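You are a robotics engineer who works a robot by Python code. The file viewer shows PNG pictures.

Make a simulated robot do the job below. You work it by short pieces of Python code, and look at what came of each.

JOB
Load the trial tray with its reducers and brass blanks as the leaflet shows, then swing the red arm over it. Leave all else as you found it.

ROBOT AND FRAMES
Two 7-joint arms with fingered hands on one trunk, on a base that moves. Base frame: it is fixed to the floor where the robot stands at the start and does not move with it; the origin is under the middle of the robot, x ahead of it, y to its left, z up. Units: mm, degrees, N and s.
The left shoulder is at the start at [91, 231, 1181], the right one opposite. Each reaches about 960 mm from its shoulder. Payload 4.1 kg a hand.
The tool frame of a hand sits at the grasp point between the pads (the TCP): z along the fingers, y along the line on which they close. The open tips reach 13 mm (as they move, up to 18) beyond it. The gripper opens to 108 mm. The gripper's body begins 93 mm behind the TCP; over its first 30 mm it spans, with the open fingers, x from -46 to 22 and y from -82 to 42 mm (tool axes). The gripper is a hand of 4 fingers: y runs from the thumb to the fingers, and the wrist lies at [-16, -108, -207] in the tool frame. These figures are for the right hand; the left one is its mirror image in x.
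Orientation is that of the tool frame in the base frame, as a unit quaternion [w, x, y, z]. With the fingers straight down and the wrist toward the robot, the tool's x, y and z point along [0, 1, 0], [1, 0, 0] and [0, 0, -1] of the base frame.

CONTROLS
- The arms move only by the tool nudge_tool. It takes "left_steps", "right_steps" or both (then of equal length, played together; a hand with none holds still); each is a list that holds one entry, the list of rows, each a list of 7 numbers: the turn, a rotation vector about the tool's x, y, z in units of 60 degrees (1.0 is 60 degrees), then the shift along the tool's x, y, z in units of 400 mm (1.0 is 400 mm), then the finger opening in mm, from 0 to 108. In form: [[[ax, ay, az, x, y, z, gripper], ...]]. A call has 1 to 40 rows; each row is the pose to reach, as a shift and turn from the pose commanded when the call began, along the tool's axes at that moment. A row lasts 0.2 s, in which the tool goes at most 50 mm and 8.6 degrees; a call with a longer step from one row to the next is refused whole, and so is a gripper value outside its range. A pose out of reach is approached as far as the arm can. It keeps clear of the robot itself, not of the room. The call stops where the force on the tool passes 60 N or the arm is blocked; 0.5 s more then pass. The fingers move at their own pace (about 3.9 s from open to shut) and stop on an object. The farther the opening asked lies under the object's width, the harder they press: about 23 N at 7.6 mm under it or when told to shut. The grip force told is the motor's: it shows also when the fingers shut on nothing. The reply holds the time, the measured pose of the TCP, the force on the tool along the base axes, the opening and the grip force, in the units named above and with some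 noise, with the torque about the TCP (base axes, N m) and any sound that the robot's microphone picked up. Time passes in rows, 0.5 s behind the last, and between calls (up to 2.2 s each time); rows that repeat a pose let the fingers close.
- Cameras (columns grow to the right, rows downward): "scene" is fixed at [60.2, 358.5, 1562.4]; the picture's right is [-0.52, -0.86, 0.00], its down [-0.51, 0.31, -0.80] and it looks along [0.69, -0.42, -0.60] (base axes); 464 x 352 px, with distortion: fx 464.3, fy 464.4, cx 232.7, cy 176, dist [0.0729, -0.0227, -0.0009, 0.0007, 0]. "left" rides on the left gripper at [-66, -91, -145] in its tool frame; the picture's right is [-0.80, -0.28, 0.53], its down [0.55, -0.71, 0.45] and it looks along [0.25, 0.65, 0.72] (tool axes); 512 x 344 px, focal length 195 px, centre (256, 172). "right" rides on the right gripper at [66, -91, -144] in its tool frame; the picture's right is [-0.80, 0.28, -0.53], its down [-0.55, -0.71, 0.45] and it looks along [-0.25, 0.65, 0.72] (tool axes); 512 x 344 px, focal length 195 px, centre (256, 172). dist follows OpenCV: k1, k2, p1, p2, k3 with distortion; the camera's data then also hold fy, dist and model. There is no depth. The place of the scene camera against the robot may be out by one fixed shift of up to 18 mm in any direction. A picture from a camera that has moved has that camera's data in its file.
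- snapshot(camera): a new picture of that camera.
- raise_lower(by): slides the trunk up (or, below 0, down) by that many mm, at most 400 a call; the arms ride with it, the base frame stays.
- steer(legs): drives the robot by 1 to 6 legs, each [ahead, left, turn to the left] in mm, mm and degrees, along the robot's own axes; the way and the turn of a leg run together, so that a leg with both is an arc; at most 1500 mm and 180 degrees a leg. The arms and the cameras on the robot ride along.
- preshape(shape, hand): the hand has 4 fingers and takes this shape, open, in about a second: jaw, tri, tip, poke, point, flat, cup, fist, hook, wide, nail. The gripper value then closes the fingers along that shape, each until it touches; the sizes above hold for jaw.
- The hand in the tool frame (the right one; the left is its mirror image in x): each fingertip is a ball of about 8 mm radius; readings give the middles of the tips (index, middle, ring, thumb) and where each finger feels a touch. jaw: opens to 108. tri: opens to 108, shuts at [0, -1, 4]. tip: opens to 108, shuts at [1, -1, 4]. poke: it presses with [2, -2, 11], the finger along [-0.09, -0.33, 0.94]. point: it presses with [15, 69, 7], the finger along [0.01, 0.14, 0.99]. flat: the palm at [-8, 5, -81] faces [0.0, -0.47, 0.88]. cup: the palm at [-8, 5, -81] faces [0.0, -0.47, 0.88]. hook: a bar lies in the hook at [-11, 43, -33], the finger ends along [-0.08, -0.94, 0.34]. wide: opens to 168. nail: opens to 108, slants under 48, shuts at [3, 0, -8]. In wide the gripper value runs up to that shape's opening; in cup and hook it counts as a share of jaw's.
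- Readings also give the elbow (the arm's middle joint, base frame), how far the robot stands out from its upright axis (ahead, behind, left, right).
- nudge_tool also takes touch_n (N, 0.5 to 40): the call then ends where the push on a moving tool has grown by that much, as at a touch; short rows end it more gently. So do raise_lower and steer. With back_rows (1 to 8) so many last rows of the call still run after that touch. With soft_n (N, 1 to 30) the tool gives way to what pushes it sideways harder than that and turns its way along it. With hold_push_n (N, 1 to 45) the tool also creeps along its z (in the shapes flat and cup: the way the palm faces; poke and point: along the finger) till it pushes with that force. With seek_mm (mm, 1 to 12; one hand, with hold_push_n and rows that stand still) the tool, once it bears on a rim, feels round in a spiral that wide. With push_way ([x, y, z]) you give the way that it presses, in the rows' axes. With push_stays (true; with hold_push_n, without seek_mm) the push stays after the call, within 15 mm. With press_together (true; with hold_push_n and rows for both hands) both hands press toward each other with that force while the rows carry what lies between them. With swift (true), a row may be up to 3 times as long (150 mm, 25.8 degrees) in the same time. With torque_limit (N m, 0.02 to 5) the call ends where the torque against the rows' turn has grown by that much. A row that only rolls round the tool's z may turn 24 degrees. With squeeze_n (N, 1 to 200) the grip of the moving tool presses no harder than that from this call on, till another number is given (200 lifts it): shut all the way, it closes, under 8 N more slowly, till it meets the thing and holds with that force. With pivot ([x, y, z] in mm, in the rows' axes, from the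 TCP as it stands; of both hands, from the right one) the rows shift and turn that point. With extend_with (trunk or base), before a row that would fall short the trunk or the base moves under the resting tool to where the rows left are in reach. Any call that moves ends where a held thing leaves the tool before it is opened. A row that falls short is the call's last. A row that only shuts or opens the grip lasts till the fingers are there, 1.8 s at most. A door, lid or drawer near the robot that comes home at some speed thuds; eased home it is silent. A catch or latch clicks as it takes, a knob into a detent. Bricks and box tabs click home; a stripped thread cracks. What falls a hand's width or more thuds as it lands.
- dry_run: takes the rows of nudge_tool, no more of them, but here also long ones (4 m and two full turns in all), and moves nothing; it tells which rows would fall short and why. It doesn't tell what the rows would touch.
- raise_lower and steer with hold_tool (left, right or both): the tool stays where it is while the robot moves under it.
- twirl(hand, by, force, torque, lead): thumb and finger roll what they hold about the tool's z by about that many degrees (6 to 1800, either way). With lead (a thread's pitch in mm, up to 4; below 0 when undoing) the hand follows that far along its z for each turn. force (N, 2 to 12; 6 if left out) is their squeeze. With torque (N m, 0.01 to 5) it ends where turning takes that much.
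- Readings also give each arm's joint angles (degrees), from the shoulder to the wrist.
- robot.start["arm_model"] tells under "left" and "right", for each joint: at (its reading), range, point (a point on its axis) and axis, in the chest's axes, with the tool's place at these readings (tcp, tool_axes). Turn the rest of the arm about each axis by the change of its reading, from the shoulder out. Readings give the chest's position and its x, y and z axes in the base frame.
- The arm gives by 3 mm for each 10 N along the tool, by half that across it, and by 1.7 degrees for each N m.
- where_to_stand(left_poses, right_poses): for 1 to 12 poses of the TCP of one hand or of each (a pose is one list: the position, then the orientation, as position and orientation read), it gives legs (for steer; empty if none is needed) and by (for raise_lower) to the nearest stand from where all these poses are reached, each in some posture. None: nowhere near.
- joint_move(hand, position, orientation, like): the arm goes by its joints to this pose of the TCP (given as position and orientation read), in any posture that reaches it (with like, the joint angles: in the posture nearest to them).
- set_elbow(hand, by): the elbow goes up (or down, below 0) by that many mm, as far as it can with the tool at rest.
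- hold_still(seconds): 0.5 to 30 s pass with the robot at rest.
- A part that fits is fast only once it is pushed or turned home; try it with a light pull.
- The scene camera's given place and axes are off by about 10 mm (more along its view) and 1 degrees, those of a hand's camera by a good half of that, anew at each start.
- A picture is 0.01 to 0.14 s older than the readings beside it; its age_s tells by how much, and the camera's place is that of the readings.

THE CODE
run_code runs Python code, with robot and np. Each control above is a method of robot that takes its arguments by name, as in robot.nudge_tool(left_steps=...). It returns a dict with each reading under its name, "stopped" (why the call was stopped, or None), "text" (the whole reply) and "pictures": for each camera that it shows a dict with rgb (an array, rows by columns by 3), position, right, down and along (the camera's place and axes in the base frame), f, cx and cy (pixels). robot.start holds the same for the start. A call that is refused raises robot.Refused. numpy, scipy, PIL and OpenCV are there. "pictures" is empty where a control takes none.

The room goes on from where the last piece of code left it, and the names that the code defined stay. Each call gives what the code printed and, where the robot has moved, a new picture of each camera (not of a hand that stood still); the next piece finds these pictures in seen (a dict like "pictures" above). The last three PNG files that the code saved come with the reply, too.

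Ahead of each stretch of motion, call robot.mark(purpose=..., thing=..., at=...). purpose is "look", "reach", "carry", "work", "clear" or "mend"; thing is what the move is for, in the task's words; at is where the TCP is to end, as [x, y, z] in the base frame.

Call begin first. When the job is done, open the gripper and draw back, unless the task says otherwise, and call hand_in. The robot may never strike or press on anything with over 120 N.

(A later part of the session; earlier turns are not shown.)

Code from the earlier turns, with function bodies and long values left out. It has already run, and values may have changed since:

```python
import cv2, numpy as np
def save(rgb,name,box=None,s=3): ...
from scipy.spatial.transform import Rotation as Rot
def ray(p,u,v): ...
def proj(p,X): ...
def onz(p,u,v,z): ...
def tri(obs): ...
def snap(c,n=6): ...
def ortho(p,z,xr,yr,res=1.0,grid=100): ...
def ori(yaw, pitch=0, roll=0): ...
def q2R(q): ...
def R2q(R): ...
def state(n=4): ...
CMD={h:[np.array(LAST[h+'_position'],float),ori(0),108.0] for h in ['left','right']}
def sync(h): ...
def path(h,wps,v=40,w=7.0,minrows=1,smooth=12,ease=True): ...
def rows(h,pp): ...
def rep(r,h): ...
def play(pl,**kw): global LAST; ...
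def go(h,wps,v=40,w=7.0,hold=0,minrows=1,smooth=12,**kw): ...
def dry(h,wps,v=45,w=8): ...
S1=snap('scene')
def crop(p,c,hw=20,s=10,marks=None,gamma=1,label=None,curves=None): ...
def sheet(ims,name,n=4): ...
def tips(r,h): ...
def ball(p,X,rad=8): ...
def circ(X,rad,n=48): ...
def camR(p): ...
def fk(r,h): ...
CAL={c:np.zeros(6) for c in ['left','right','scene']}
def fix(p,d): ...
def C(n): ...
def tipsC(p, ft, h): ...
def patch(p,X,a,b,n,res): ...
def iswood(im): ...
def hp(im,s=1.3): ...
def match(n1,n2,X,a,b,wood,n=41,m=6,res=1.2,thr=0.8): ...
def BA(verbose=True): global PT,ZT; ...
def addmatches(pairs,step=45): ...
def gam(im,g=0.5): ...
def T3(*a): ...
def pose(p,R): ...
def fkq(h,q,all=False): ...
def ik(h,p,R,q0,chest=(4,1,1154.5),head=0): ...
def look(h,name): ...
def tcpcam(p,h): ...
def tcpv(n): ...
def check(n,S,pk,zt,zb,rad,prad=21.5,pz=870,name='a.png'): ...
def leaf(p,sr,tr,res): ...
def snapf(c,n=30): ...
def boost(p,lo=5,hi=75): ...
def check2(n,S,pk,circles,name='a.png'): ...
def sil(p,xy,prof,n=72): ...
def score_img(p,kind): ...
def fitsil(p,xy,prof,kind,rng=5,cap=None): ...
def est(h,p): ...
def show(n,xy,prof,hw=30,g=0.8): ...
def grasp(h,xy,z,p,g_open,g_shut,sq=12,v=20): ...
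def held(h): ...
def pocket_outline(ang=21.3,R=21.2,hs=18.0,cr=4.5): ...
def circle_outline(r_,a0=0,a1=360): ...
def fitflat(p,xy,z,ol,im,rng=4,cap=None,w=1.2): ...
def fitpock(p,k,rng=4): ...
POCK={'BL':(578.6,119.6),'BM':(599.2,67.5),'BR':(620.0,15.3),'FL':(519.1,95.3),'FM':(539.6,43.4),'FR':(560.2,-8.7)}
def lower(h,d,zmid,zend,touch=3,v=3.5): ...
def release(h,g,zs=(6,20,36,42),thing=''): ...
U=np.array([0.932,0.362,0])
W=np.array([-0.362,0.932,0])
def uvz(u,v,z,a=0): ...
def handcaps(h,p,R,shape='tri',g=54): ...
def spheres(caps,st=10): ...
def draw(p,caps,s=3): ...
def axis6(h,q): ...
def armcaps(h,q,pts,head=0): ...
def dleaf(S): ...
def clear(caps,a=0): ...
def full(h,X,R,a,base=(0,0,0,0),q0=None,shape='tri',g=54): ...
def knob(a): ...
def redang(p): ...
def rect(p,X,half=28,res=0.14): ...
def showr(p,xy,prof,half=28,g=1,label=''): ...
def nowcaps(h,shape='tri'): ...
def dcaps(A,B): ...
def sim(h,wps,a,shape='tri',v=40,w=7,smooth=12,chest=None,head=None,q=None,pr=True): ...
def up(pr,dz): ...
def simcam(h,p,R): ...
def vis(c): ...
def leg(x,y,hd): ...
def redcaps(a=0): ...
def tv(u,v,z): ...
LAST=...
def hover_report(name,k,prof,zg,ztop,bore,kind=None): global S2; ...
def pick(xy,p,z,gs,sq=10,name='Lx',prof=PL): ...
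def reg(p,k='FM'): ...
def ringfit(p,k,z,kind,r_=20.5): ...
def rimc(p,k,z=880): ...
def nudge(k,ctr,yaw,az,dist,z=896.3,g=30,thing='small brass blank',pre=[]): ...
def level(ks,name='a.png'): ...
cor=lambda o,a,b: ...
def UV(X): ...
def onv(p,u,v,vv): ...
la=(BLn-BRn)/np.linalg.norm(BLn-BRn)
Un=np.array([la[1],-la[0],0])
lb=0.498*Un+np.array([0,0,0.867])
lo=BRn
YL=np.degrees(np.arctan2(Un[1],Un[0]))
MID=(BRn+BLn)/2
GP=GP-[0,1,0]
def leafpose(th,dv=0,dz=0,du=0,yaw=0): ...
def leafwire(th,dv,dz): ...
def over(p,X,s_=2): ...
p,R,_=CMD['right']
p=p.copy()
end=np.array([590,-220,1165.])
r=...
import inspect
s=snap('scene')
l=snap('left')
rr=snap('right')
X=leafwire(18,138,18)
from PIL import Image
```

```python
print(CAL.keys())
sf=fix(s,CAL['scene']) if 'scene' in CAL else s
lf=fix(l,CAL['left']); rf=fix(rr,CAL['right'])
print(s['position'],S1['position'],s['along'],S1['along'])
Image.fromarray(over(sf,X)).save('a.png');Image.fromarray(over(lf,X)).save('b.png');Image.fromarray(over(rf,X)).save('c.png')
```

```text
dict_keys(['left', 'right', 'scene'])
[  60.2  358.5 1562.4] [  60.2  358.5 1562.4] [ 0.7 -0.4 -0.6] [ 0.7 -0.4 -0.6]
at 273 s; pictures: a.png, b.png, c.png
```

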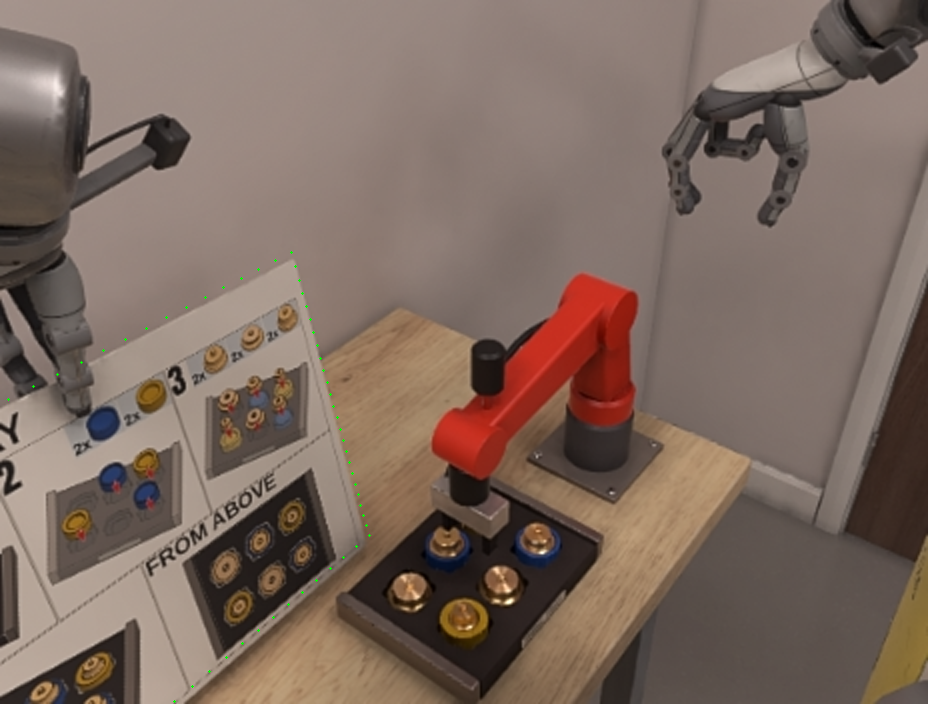

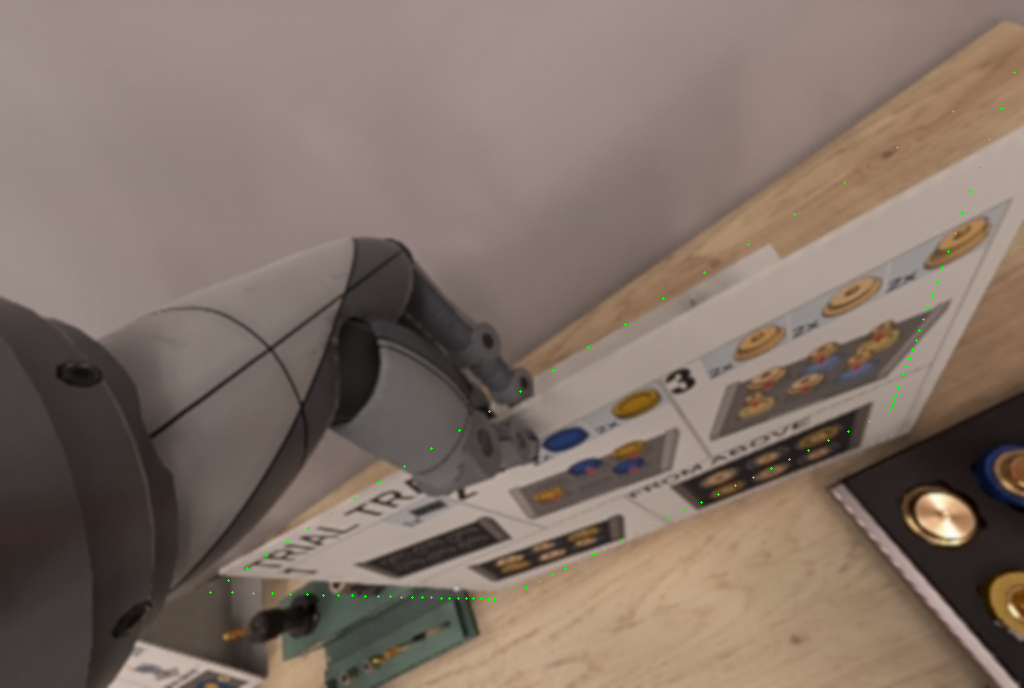

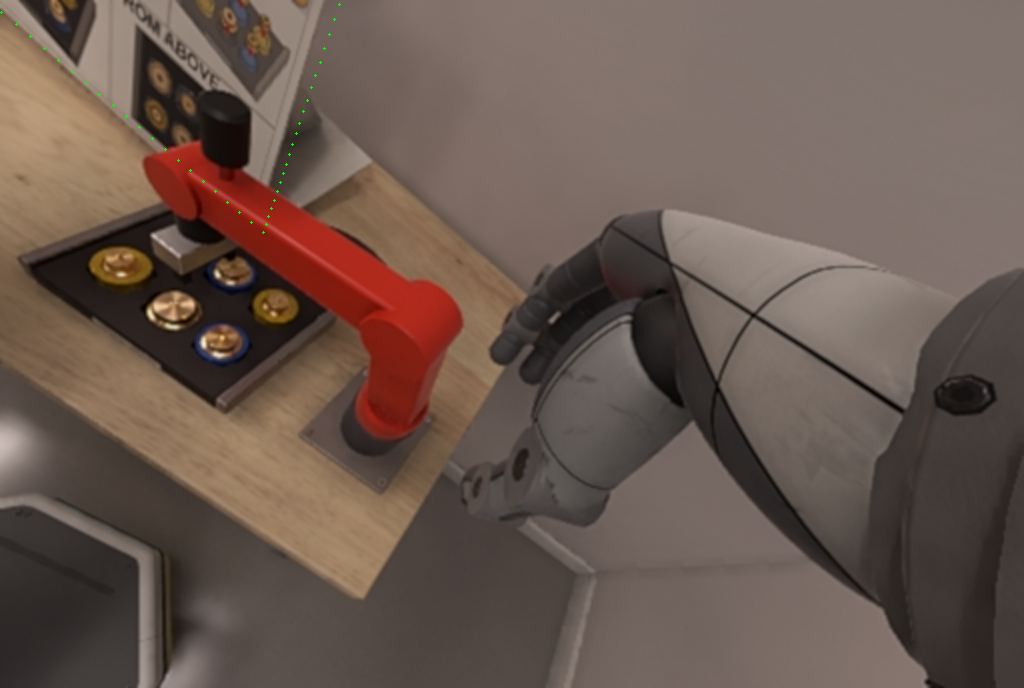

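```python
from scipy.optimize import least_squares
def corners(th,dv,dz):
    Q=Rot.from_rotvec(-np.radians(th)*la);piv=MID-[0,0,3];c=np.array([lo,lo+420*la,lo+420*la+302*lb,lo+302*lb])
    return piv+Q.apply(c-piv)+dv*la+[0,0,dz]   # BR BL TL TR
C0=corners(18,138,18); G0=leafpose(18,138,18)[0]
B=np.array([Un,la,[0,0,1]])
def mv(x,P): return G0+Rot.from_rotvec(np.radians(x[:3])@B).apply(P-G0)+x[3:6]@B
h=lambda *a: np.array(a)/2-0.25
def dl(a,b,q):
    d=(b-a)/np.linalg.norm(b-a); return d[0]*(q-a)[1]-d[1]*(q-a)[0]
def res(x,wl=1):
    c=mv(x,C0); ps=proj(sf,c); pl=proj(lf,c); pr=proj(rf,c)
    r=list(ps[0]-h(363,547))+list(ps[3]-h(291,260))
    m=proj(sf,np.array([c[0],c[0]*.6+c[1]*.4,c[3],c[3]*.4+c[2]*.6]))
    r+=[dl(m[0],m[1],h(183,703)),dl(m[2],m[3],h(0,408))]
    r+=list(wl*(pl[2]-h(220,572)))+list(wl*(pl[1]-h(490,591)))+list(wl*(pl[0]-h(911,433)))+[wl*dl(pl[2],pl[3],h(1020,129)),wl*dl(pl[0],pl[3],h(1023,215))]
    r+=[dl(pr[0],pr[3],h(327,0)),dl(pr[0],pr[3],h(272,180)),dl(pr[0],pr[1],h(0,6)),dl(pr[0],pr[1],h(148,146))]
    return np.r_[r,x[3:6]/3]
for wl in (1,0.1):
    o=least_squares(res,np.zeros(6),args=(wl,)); print(o.x,o.fun); c=mv(o.x,C0); print(c); print('u,v',(c-lo)@B.T)
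print('model',(C0-lo)@B.T)
print(POCK, U,W)
for nm,px in dict(trayBL=(340,597),trayFL=(478,688),trayFR=(601,541)).items():
    q=onz(sf,h(*px),875); print(nm,q,(q-lo)@B.T)
```

```text
[-0.4  0.1 -3.9 -3.8  0.2 -1.6] [ 8.7 -0.5  7.1 -0.4 -1.5 -0.4 -2.  -0.1  3.9 -0.8 -2.8 -0.9 -0.1  3.3  1.9  2.8  0.2 -0.9 -1.3  0.1 -0.5]
[[ 640.   116.6  868.9]
 [ 522.2  519.7  865.8]
 [ 581.7  539.3 1161.2]
 [ 699.5  136.2 1164.3]]
u,v [[-19.2 140.8  17.9]
 [  9.  559.8  14.8]
 [ 71.6 557.8 310.2]
 [ 43.4 138.7 313.3]]
[ 0.6 -0.  -1.2 -2.2  4.7 -2.5] [ 2.2  0.2  1.   0.9 -1.9 -0.1 -0.7  0.9  0.2  0.4 -1.4 -0.5  1.3  2.6 -0.8  1.3  1.7 -2.3 -0.7  1.6 -0.8]
[[ 648.8  126.5  864.1]
 [ 512.8  523.8  868.6]
 [ 572.5  541.  1164.1]
 [ 708.5  143.6 1159.6]]
u,v [[ -7.5 147.1  13.1]
 [  1.6 566.9  17.6]
 [ 63.5 562.5 313.1]
 [ 54.5 142.6 308.6]]
model [[ -0.9 138.   17.9]
 [ -0.9 558.   17.9]
 [ 61.2 558.  313.3]
 [ 61.2 138.  313.3]]
{'BL': (np.float64(580.1), np.float64(118.1)), 'BM': (np.float64(600.2), np.float64(65.9)), 'BR': (np.float64(620.4), np.float64(13.600000000000001)), 'FL': (np.float64(520.3000000000001), np.float64(94.5)), 'FM': (np.float64(540.3000000000001), np.float64(42.5)), 'FR': (np.float64(560.4000000000001), np.float64(-9.799999999999999))} [0.9 0.4 0. ] [-0.4  0.9  0. ]
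Traceback (most recent call last):
  File "code112", line 24, in <module>
    q=onz(sf,h(*px),875); print(nm,q,(q-lo)@B.T)
TypeError: onz() missing 1 required positional argument: 'z'
at 273 s; pictures: none, as the robot has not moved
```

```python
DV=-12
robot.mark(purpose='carry',thing='leaflet',at=[float(a) for a in leafpose(0,DV,0)[0]])
wps=[leafpose(18,100,18,du=3,yaw=1.0),leafpose(18,10,18,du=3,yaw=1.5),leafpose(18,DV,11,du=2,yaw=1.5)]
d=dry('left',wps)
r=go('left',wps,v=16,smooth=4)
s=snap('scene'); l=snap('left'); rr=snap('right')
sf=fix(s,CAL['scene']);lf=fix(l,CAL['left']); rf=fix(rr,CAL['right'])
X=leafwire(18,DV,11)
Image.fromarray(over(sf,X)).save('a.png');Image.fromarray(over(lf,X)).save('b.png');Image.fromarray(over(rf,X)).save('c.png')
print(r['left_fingertips'],r['left_touch'])
```

```text
every row is in reach
left fingertips at the last pose, as now bent (base frame): [[698.0, 189.0, 1139.0], [692.0, 212.0, 1138.0], [693.0, 228.0, 1212.0], [683.0, 195.0, 1141.0]]
left t 276.1 stop None pos [697.0, 199.8, 1141.3] err [0.1 0.9 0.3] rerr [ 0.  -0.2 -0. ] F [0.3, -0.3, -2.9] gap 0.3 grip 20.8
   left_touch [[-9.0, -5.2, 2.9], [11.9, -4.5, 3.0], None, [0.1, -8.2, 2.3]]
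   left joints allow a turn about the tool's z of [40.0, -90.0]
[[-8.3, 0.3, 4.2], [12.0, 0.5, 3.0], [27.0, -4.8, -71.1], [-0.5, -13.0, 2.8]] [[-9.0, -5.2, 2.9], [11.9, -4.5, 3.0], None, [0.1, -8.2, 2.3]]
at 276 s; pictures: scene, left, a.png, b.png, c.png
```

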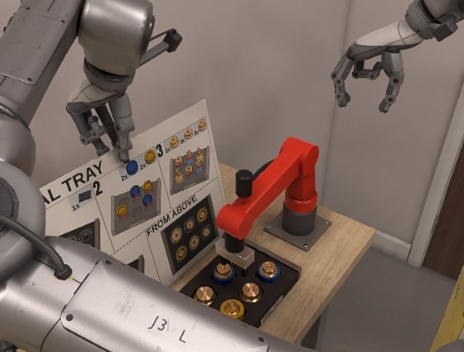

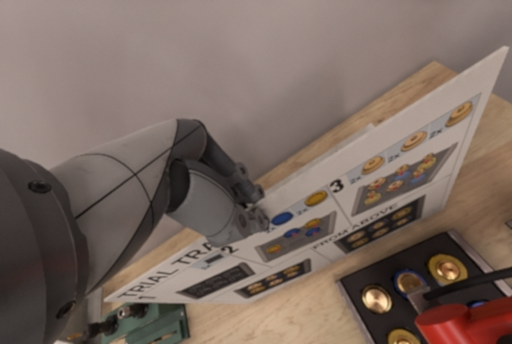

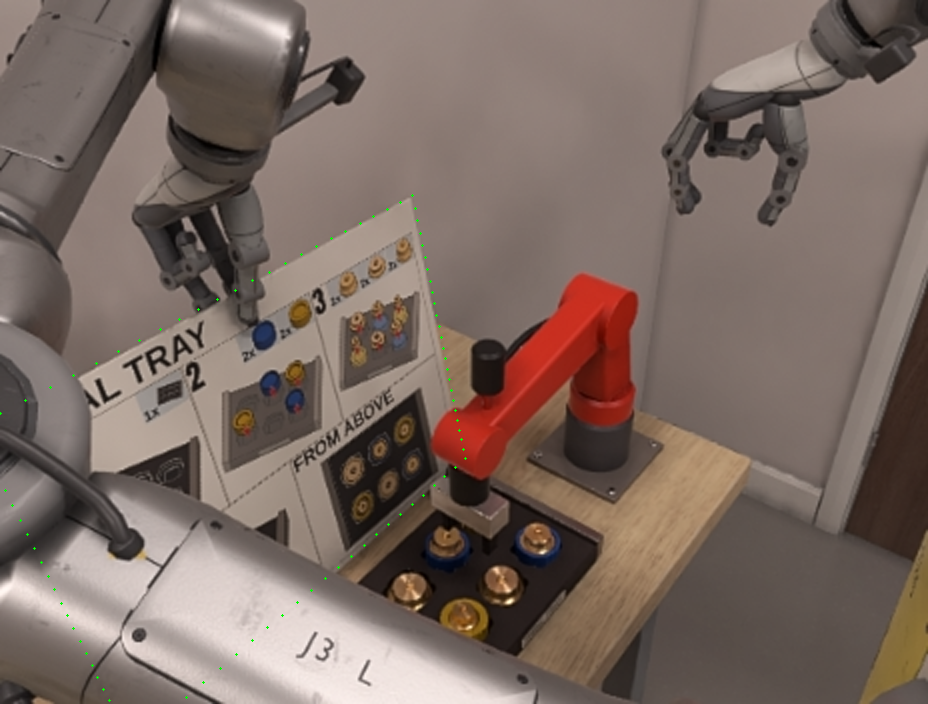

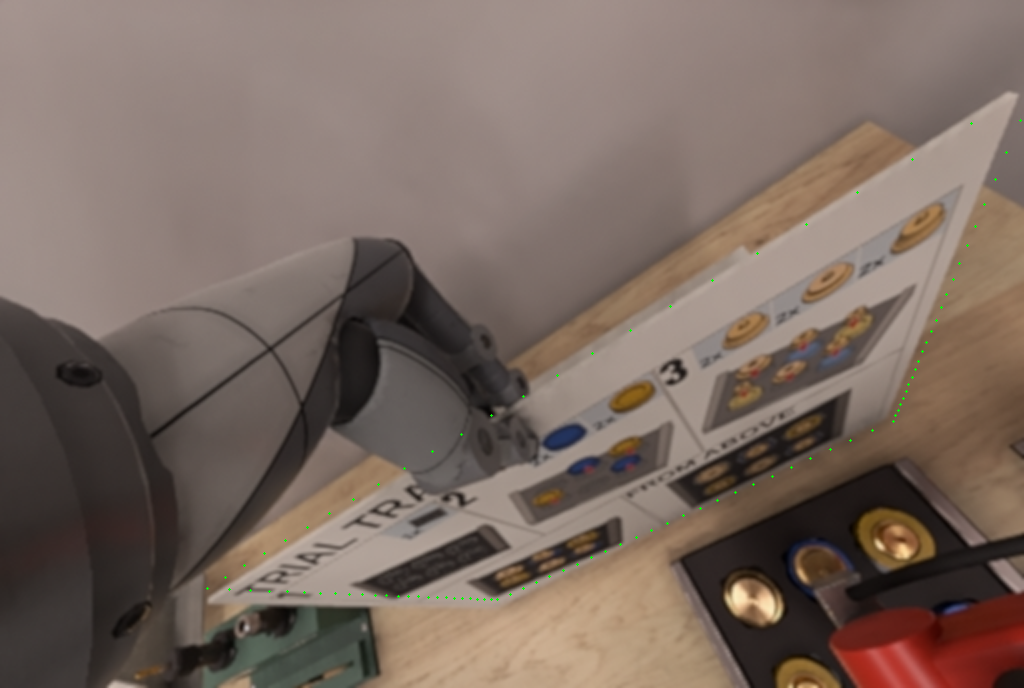

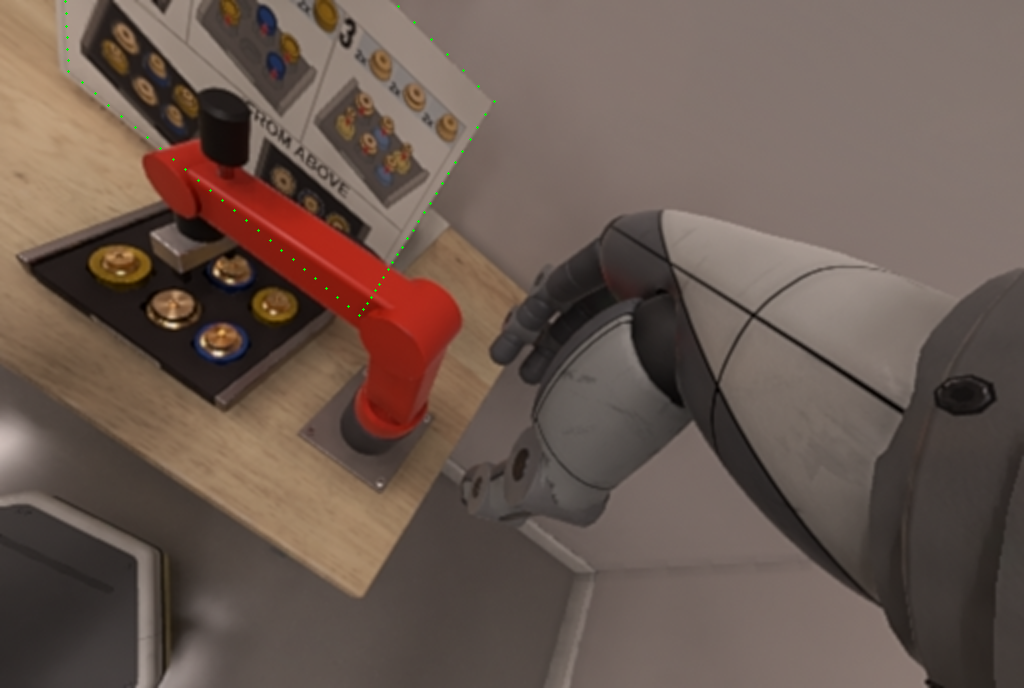

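```python
DV=-13
pl=[leafpose(18,DV,7,du=1,yaw=1.3),leafpose(17.5,DV,4,du=0,yaw=1.2),leafpose(16.5,DV,2.5,yaw=1.2)]+[leafpose(t,DV,1+t/18,yaw=1.2) for t in (14.5,12,9.5,7,5,3.2,1.8,0.8,0.2)]+[leafpose(0,DV,0.7,yaw=1.2)]*2
r=play({'left':pl})
print(r['text'])
s=snap('scene'); l=snap('left'); rr=snap('right')
sf=fix(s,CAL['scene']);lf=fix(l,CAL['left']); rf=fix(rr,CAL['right'])
X=leafwire(0,-10,0)
Image.fromarray(over(sf,X)).save('a.png');Image.fromarray(over(fix(S1,CAL['scene']),X)).save('b.png');Image.fromarray(over(rf,X)).save('c.png')
```

```text
left t 280.2 stop None pos [773.9, 229.8, 1099.1] err [0.1 2.2 0.9] rerr [ 0.  -0.3  0.1] F [-0.1, 0.4, -1.3] gap 0.3 grip 19.7
   left_touch [[-5.4, -4.6, 3.2], [9.5, -5.3, 2.8], None, [0.5, -8.4, 3.5]]
   left joints allow a turn about the tool's z of [20.0, -40.0]
time_s: 280.2
left_position: [773.9, 229.8, 1099.1]
left_orientation: [-0.134, 0.547, 0.802, -0.198]
left_contact_force: [-0.1, 0.4, -1.3]
left_moment: [0.01, 0.01, -0.04]
left_finger_gap: 0.3
left_grip_force: 19.7
left_shape: tri
left_fingertips: [[-5.2, -0.9, 2.4], [10.1, 0.1, 3.1], [27.0, -4.8, -71.1], [-0.5, -13.0, 2.8]]
left_touch: [[-5.4, -4.6, 3.2], [9.5, -5.3, 2.8], -, [0.5, -8.4, 3.5]]
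left_joint angles: [102.1, 24.6, -73.3, 34.4, -87.0, 93.1, -153.3]
left_elbow: [442.7, 310.3, 1269.3]
right_position: [589.2, -220.4, 1164.9]
right_orientation: [-0.001, 0.501, 0.865, -0.001]
right_contact_force: [-0.4, -0.1, 0.0]
right_moment: [-0.02, 0.01, 0.0]
right_finger_gap: 52.0
right_grip_force: 0.2
right_shape: tri
right_fingertips: [[10.2, 34.3, 3.8], [-9.7, 34.1, 4.5], [-27.2, -8.8, -59.7], [-2.0, -33.8, 3.4]]
right_joint angles: [95.4, 117.1, -58.6, 134.9, -74.0, 75.9, -138.3]
right_elbow: [429.6, -605.1, 1298.3]
left joints allow a turn about the tool's z of: [20.0, -40.0]
trunk travel left (down, up): [-660.0, 280.0]
robot x, y, heading: [124.3, -94.5, 25.7]
stands out: [811.0, 289.0, 311.0, 678.0]
chest position: [128.2, -93.1, 1152.8]
chest axes: [[0.8995, 0.437, -0.0036], [-0.437, 0.8995, 0.0017], [0.004, 0.0001, 1.0]]
at 280 s; pictures: scene, left, a.png, b.png, c.png
```

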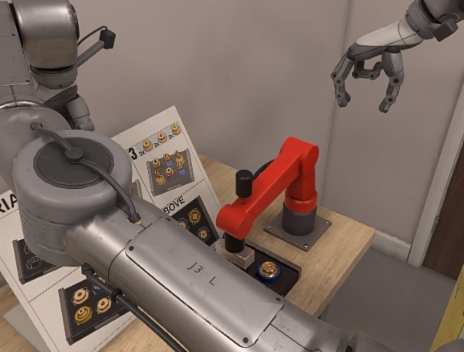

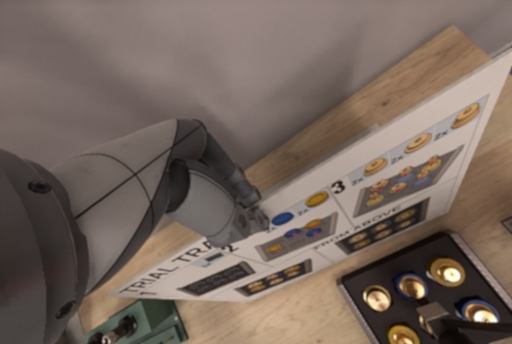

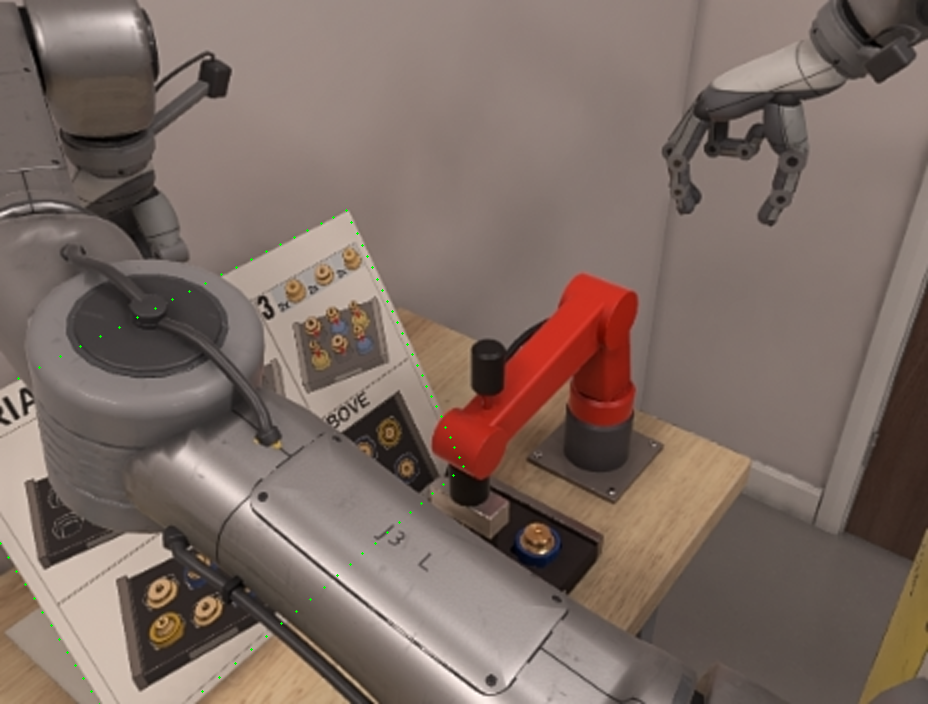

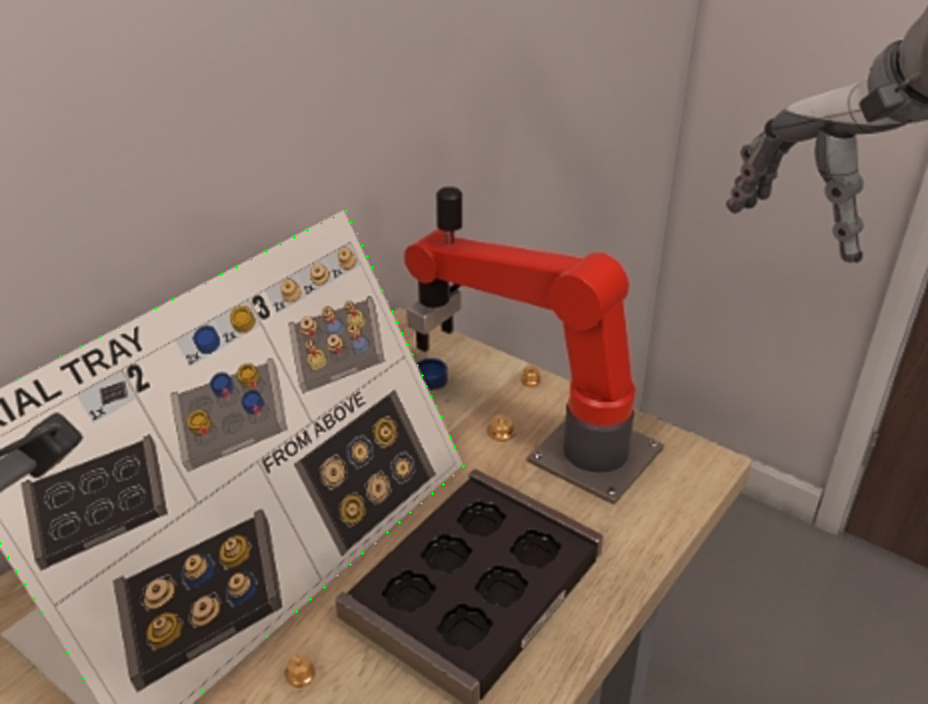

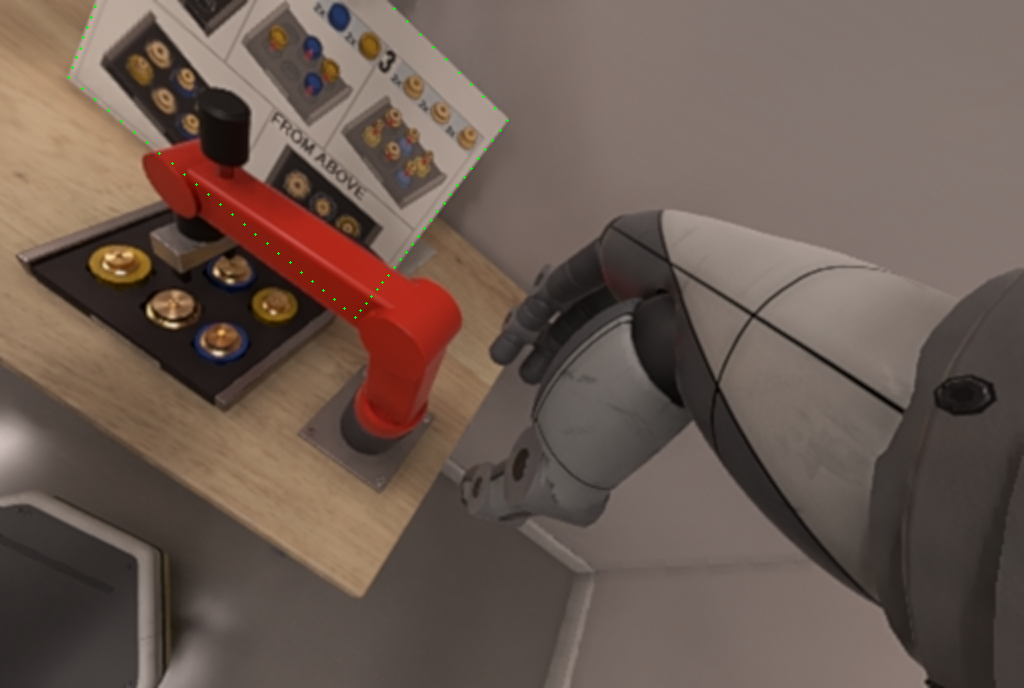

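```python
g,Rr,_=leafpose(0,DV,0,yaw=1.2); y=YL+1.2
print(np.degrees((Rr*ori(y,-26).inv()).as_rotvec()))
end=np.array([570,340,1165.])
w1=[(g+6*Un+[0,0,22],ori(y,-26),38),(g+5*Un+[0,0,48],ori(y,-22),38),(g-70*Un+[0,0,58],ori(y,-14),38),(end,ori(y,0),38)]
d=dry('left',w1)
if 'every row is in reach' in d['text'] and np.degrees((Rr*ori(y,-26).inv()).magnitude())<5:
    robot.mark(purpose='clear',thing='leaflet',at=[float(a) for a in end])
    r=play({'left':[(g,Rr,0),(g,Rr,38)]})
    print(r['left_fingertips'],r.get('left_touch'))
    if not r['stopped'] and r['left_finger_gap']>30 and np.linalg.norm(r['left_contact_force'])<2:
        p=path('left',w1[:2],v=14,smooth=3)
        p=p[:-1]
        keep=CMD['left']; CMD['left']=list(p[-1]); q=path('left',w1[1:],v=30,smooth=3); CMD['left']=keep
        r=play({'left':p+q})
s=snap('scene'); l=snap('left'); rr=snap('right')
save(s['rgb'],'a.png',None,2);save(l['rgb'],'b.png',None,2);save(rr['rgb'],'c.png',None,2)
```

```text
[-0.7  1.9 -0. ]
every row is in reach
left fingertips at the last pose, as now bent (base frame): [[571.0, 335.0, 1162.0], [566.0, 350.0, 1162.0], [554.0, 364.0, 1236.0], [557.0, 336.0, 1162.0]]
left t 282.2 stop None pos [773.8, 229.2, 1098.9] err [-0.   1.6  1.4] rerr [ 0.  -0.3  0.1] F [-0.3, 0.4, -0.1] gap 38.3 grip 0.0
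   left joints allow a turn about the tool's z of [20.0, -40.0]
[[-8.5, 26.8, 5.2], [8.9, 27.4, 3.9], [27.2, -7.1, -60.2], [2.3, -27.6, 3.0]] None
left t 286.3 stop None pos [568.6, 342.7, 1165.0] err [-1.4  2.7  0. ] rerr [-0.   0.2  0.3] F [0.8, -0.8, -0.6] gap 38.1 grip 0.1
   left joints allow a turn about the tool's z of [30.0, -330.0]
at 286 s; pictures: scene, left, a.png, b.png, c.png
```

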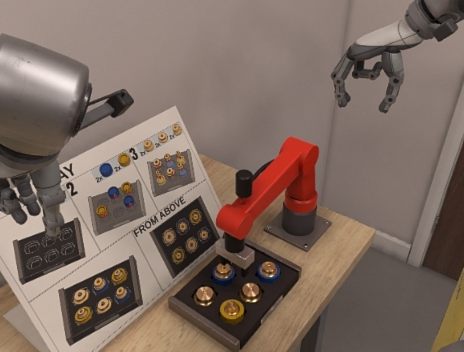

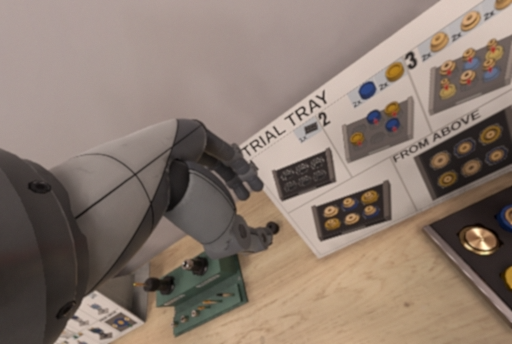

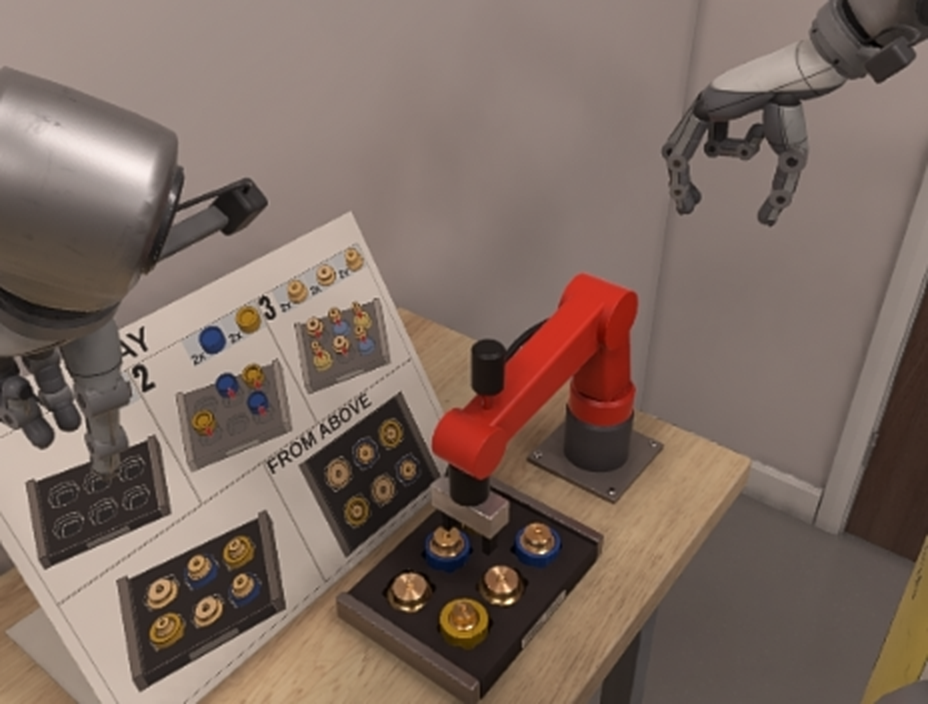

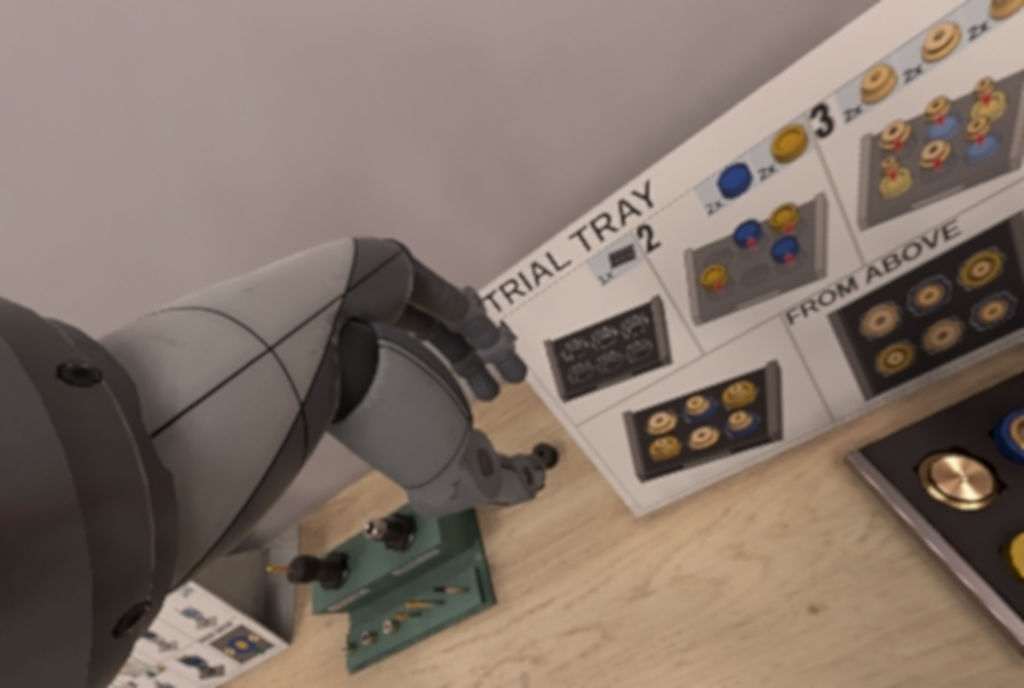

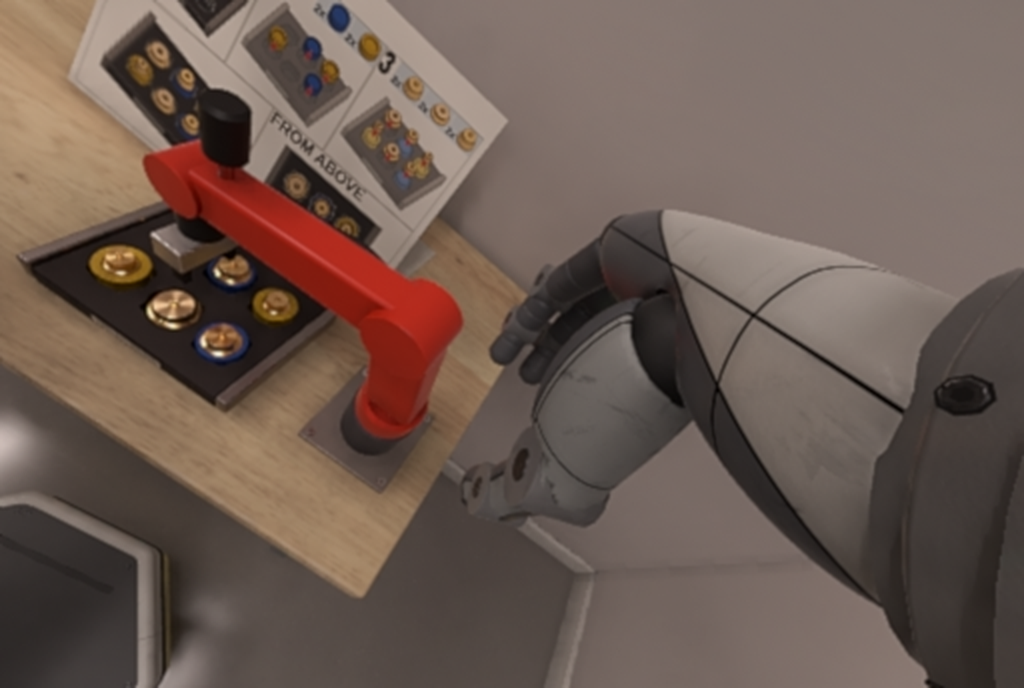

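```python
sf=fix(s,CAL['scene']);lf=fix(l,CAL['left']); rf=fix(rr,CAL['right']); s1=fix(S1,CAL['scene'])
print('cyl',onz(lf,*h(546,453),873))
print('leaf TR now/start',onz(sf,*h(350,211),1111),onz(s1,*h(344,210),1111))
print('leaf foot now/start',onz(sf,*h(6,632),850),onz(s1,*h(3,634),850))
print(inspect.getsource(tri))
def ray(p,px):
    a=onz(p,*px,800);d=a-p['position'];return np.array(p['position']),d/np.linalg.norm(d)
def t2(*obs):
    A=np.zeros((3,3));b=np.zeros(3)
    for p,px in obs:
        o,d=ray(p,px);M=np.eye(3)-np.outer(d,d);A+=M;b+=M@o
    return np.linalg.solve(A,b)
print('knob top',t2((sf,h(488,351)),(rf,h(223,104))))
print('red gripper',t2((sf,h(470,503)),(rf,h(195,238))))
print('tray centre',np.mean(list(POCK.values()),0))
save(s['rgb'],'a.png',(160,220,310,352),6); save(rr['rgb'],'b.png',(0,80,190,215),5)
```

```text
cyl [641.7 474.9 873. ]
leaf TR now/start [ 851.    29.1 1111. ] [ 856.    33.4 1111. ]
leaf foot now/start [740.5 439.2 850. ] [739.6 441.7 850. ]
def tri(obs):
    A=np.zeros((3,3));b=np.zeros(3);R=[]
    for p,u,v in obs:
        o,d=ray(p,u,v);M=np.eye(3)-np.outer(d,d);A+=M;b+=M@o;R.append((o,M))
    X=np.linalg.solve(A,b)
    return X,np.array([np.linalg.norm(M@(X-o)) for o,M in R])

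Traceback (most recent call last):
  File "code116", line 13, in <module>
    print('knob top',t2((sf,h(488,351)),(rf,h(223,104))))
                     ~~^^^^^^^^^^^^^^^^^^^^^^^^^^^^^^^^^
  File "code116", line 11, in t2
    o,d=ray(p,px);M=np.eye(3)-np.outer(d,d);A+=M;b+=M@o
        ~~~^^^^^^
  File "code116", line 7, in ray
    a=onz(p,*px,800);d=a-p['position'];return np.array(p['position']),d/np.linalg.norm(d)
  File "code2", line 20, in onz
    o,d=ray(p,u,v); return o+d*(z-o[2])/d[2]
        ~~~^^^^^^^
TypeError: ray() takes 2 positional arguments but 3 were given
at 286 s; pictures: none, as the robot has not moved
```

```python
def t2(*obs):
    return least_squares(lambda X: np.concatenate([proj(p,X[None])[0]-px for p,px in obs]),np.array([570,50,950.])).x
print('knob top',t2((sf,h(488,351)),(rf,h(223,104))))
print('red gripper',t2((sf,h(470,503)),(rf,h(195,238))))
print('tray centre',np.mean(list(POCK.values()),0))
save(s['rgb'],'a.png',(160,220,310,352),6); save(rr['rgb'],'b.png',(0,80,190,215),5)
```

```text
knob top [564.4 113.  925.1]
red gripper [  502.4    21.1 -4594.9]
tray centre [570.3  54.1]
at 286 s; pictures: a.png, b.png
```

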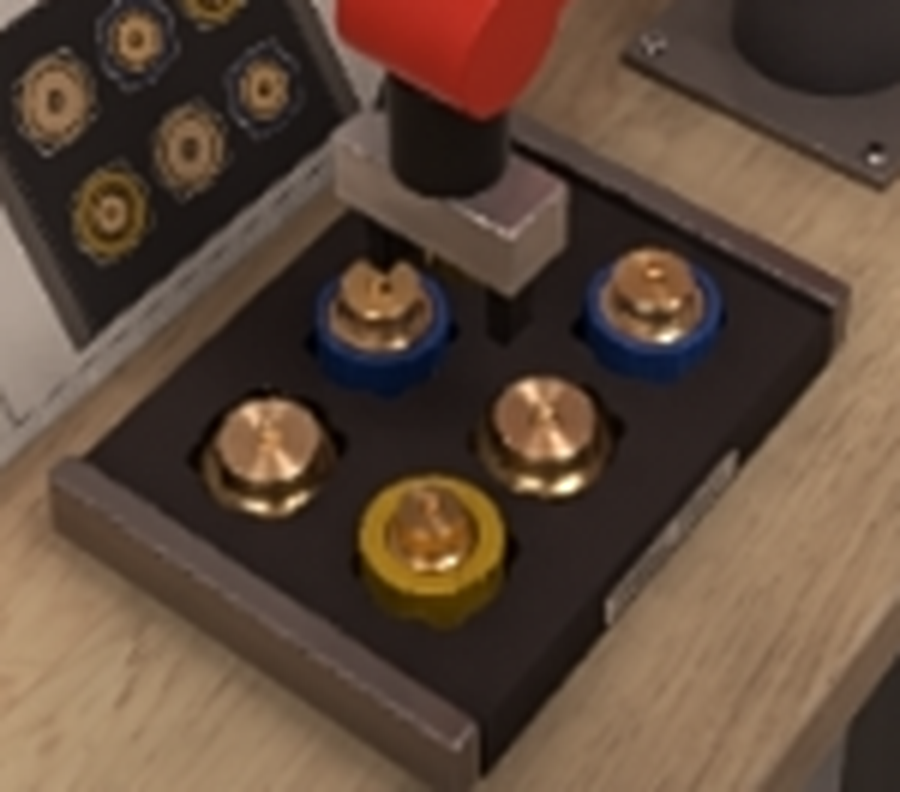

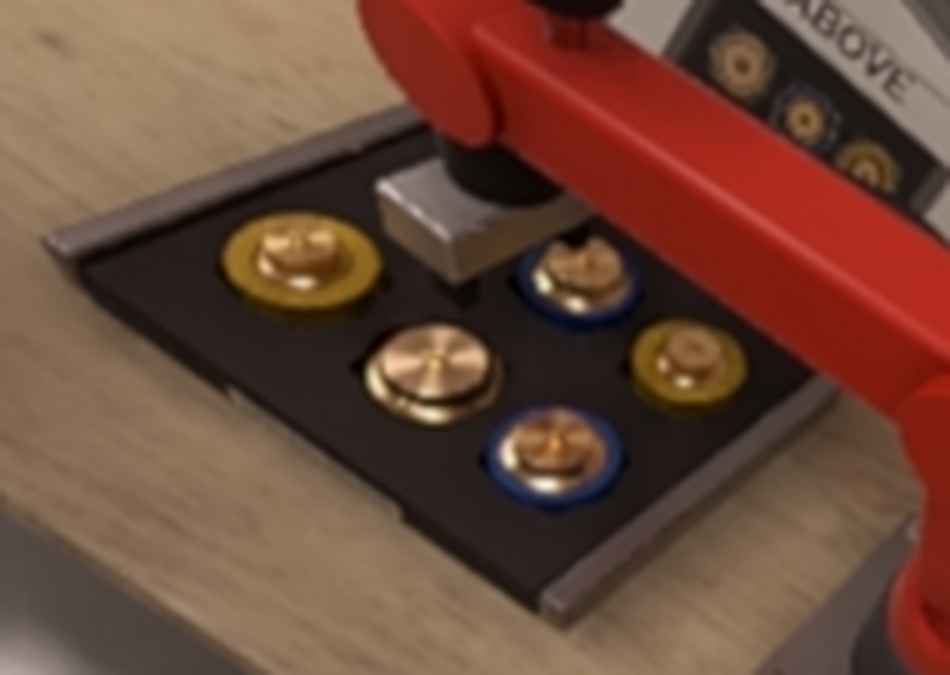

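```python
def t2(*obs):
    o=least_squares(lambda X: np.concatenate([np.ravel(proj(p,X[None]))-px for p,px in obs]),np.array([570,50,950.]));return o.x,o.fun
print('knob top',t2((sf,h(488,351)),(rf,h(223,104))))
print('red gripper',t2((sf,h(470,503)),(rf,h(195,238))))
print('tray centre',np.mean(list(POCK.values()),0))
```

```text
knob top (array([ 581.5,   34.4, 1107.7]), array([-0.1, -0.2, -0.1,  0.1]))
red gripper (array([569.7,  56.8, 955.1]), array([ 0.7,  0.6,  0.5, -0.7]))
tray centre [570.3  54.1]
at 286 s; pictures: none, as the robot has not moved
```

Request:
hand_in()

```text
Handed in.
```

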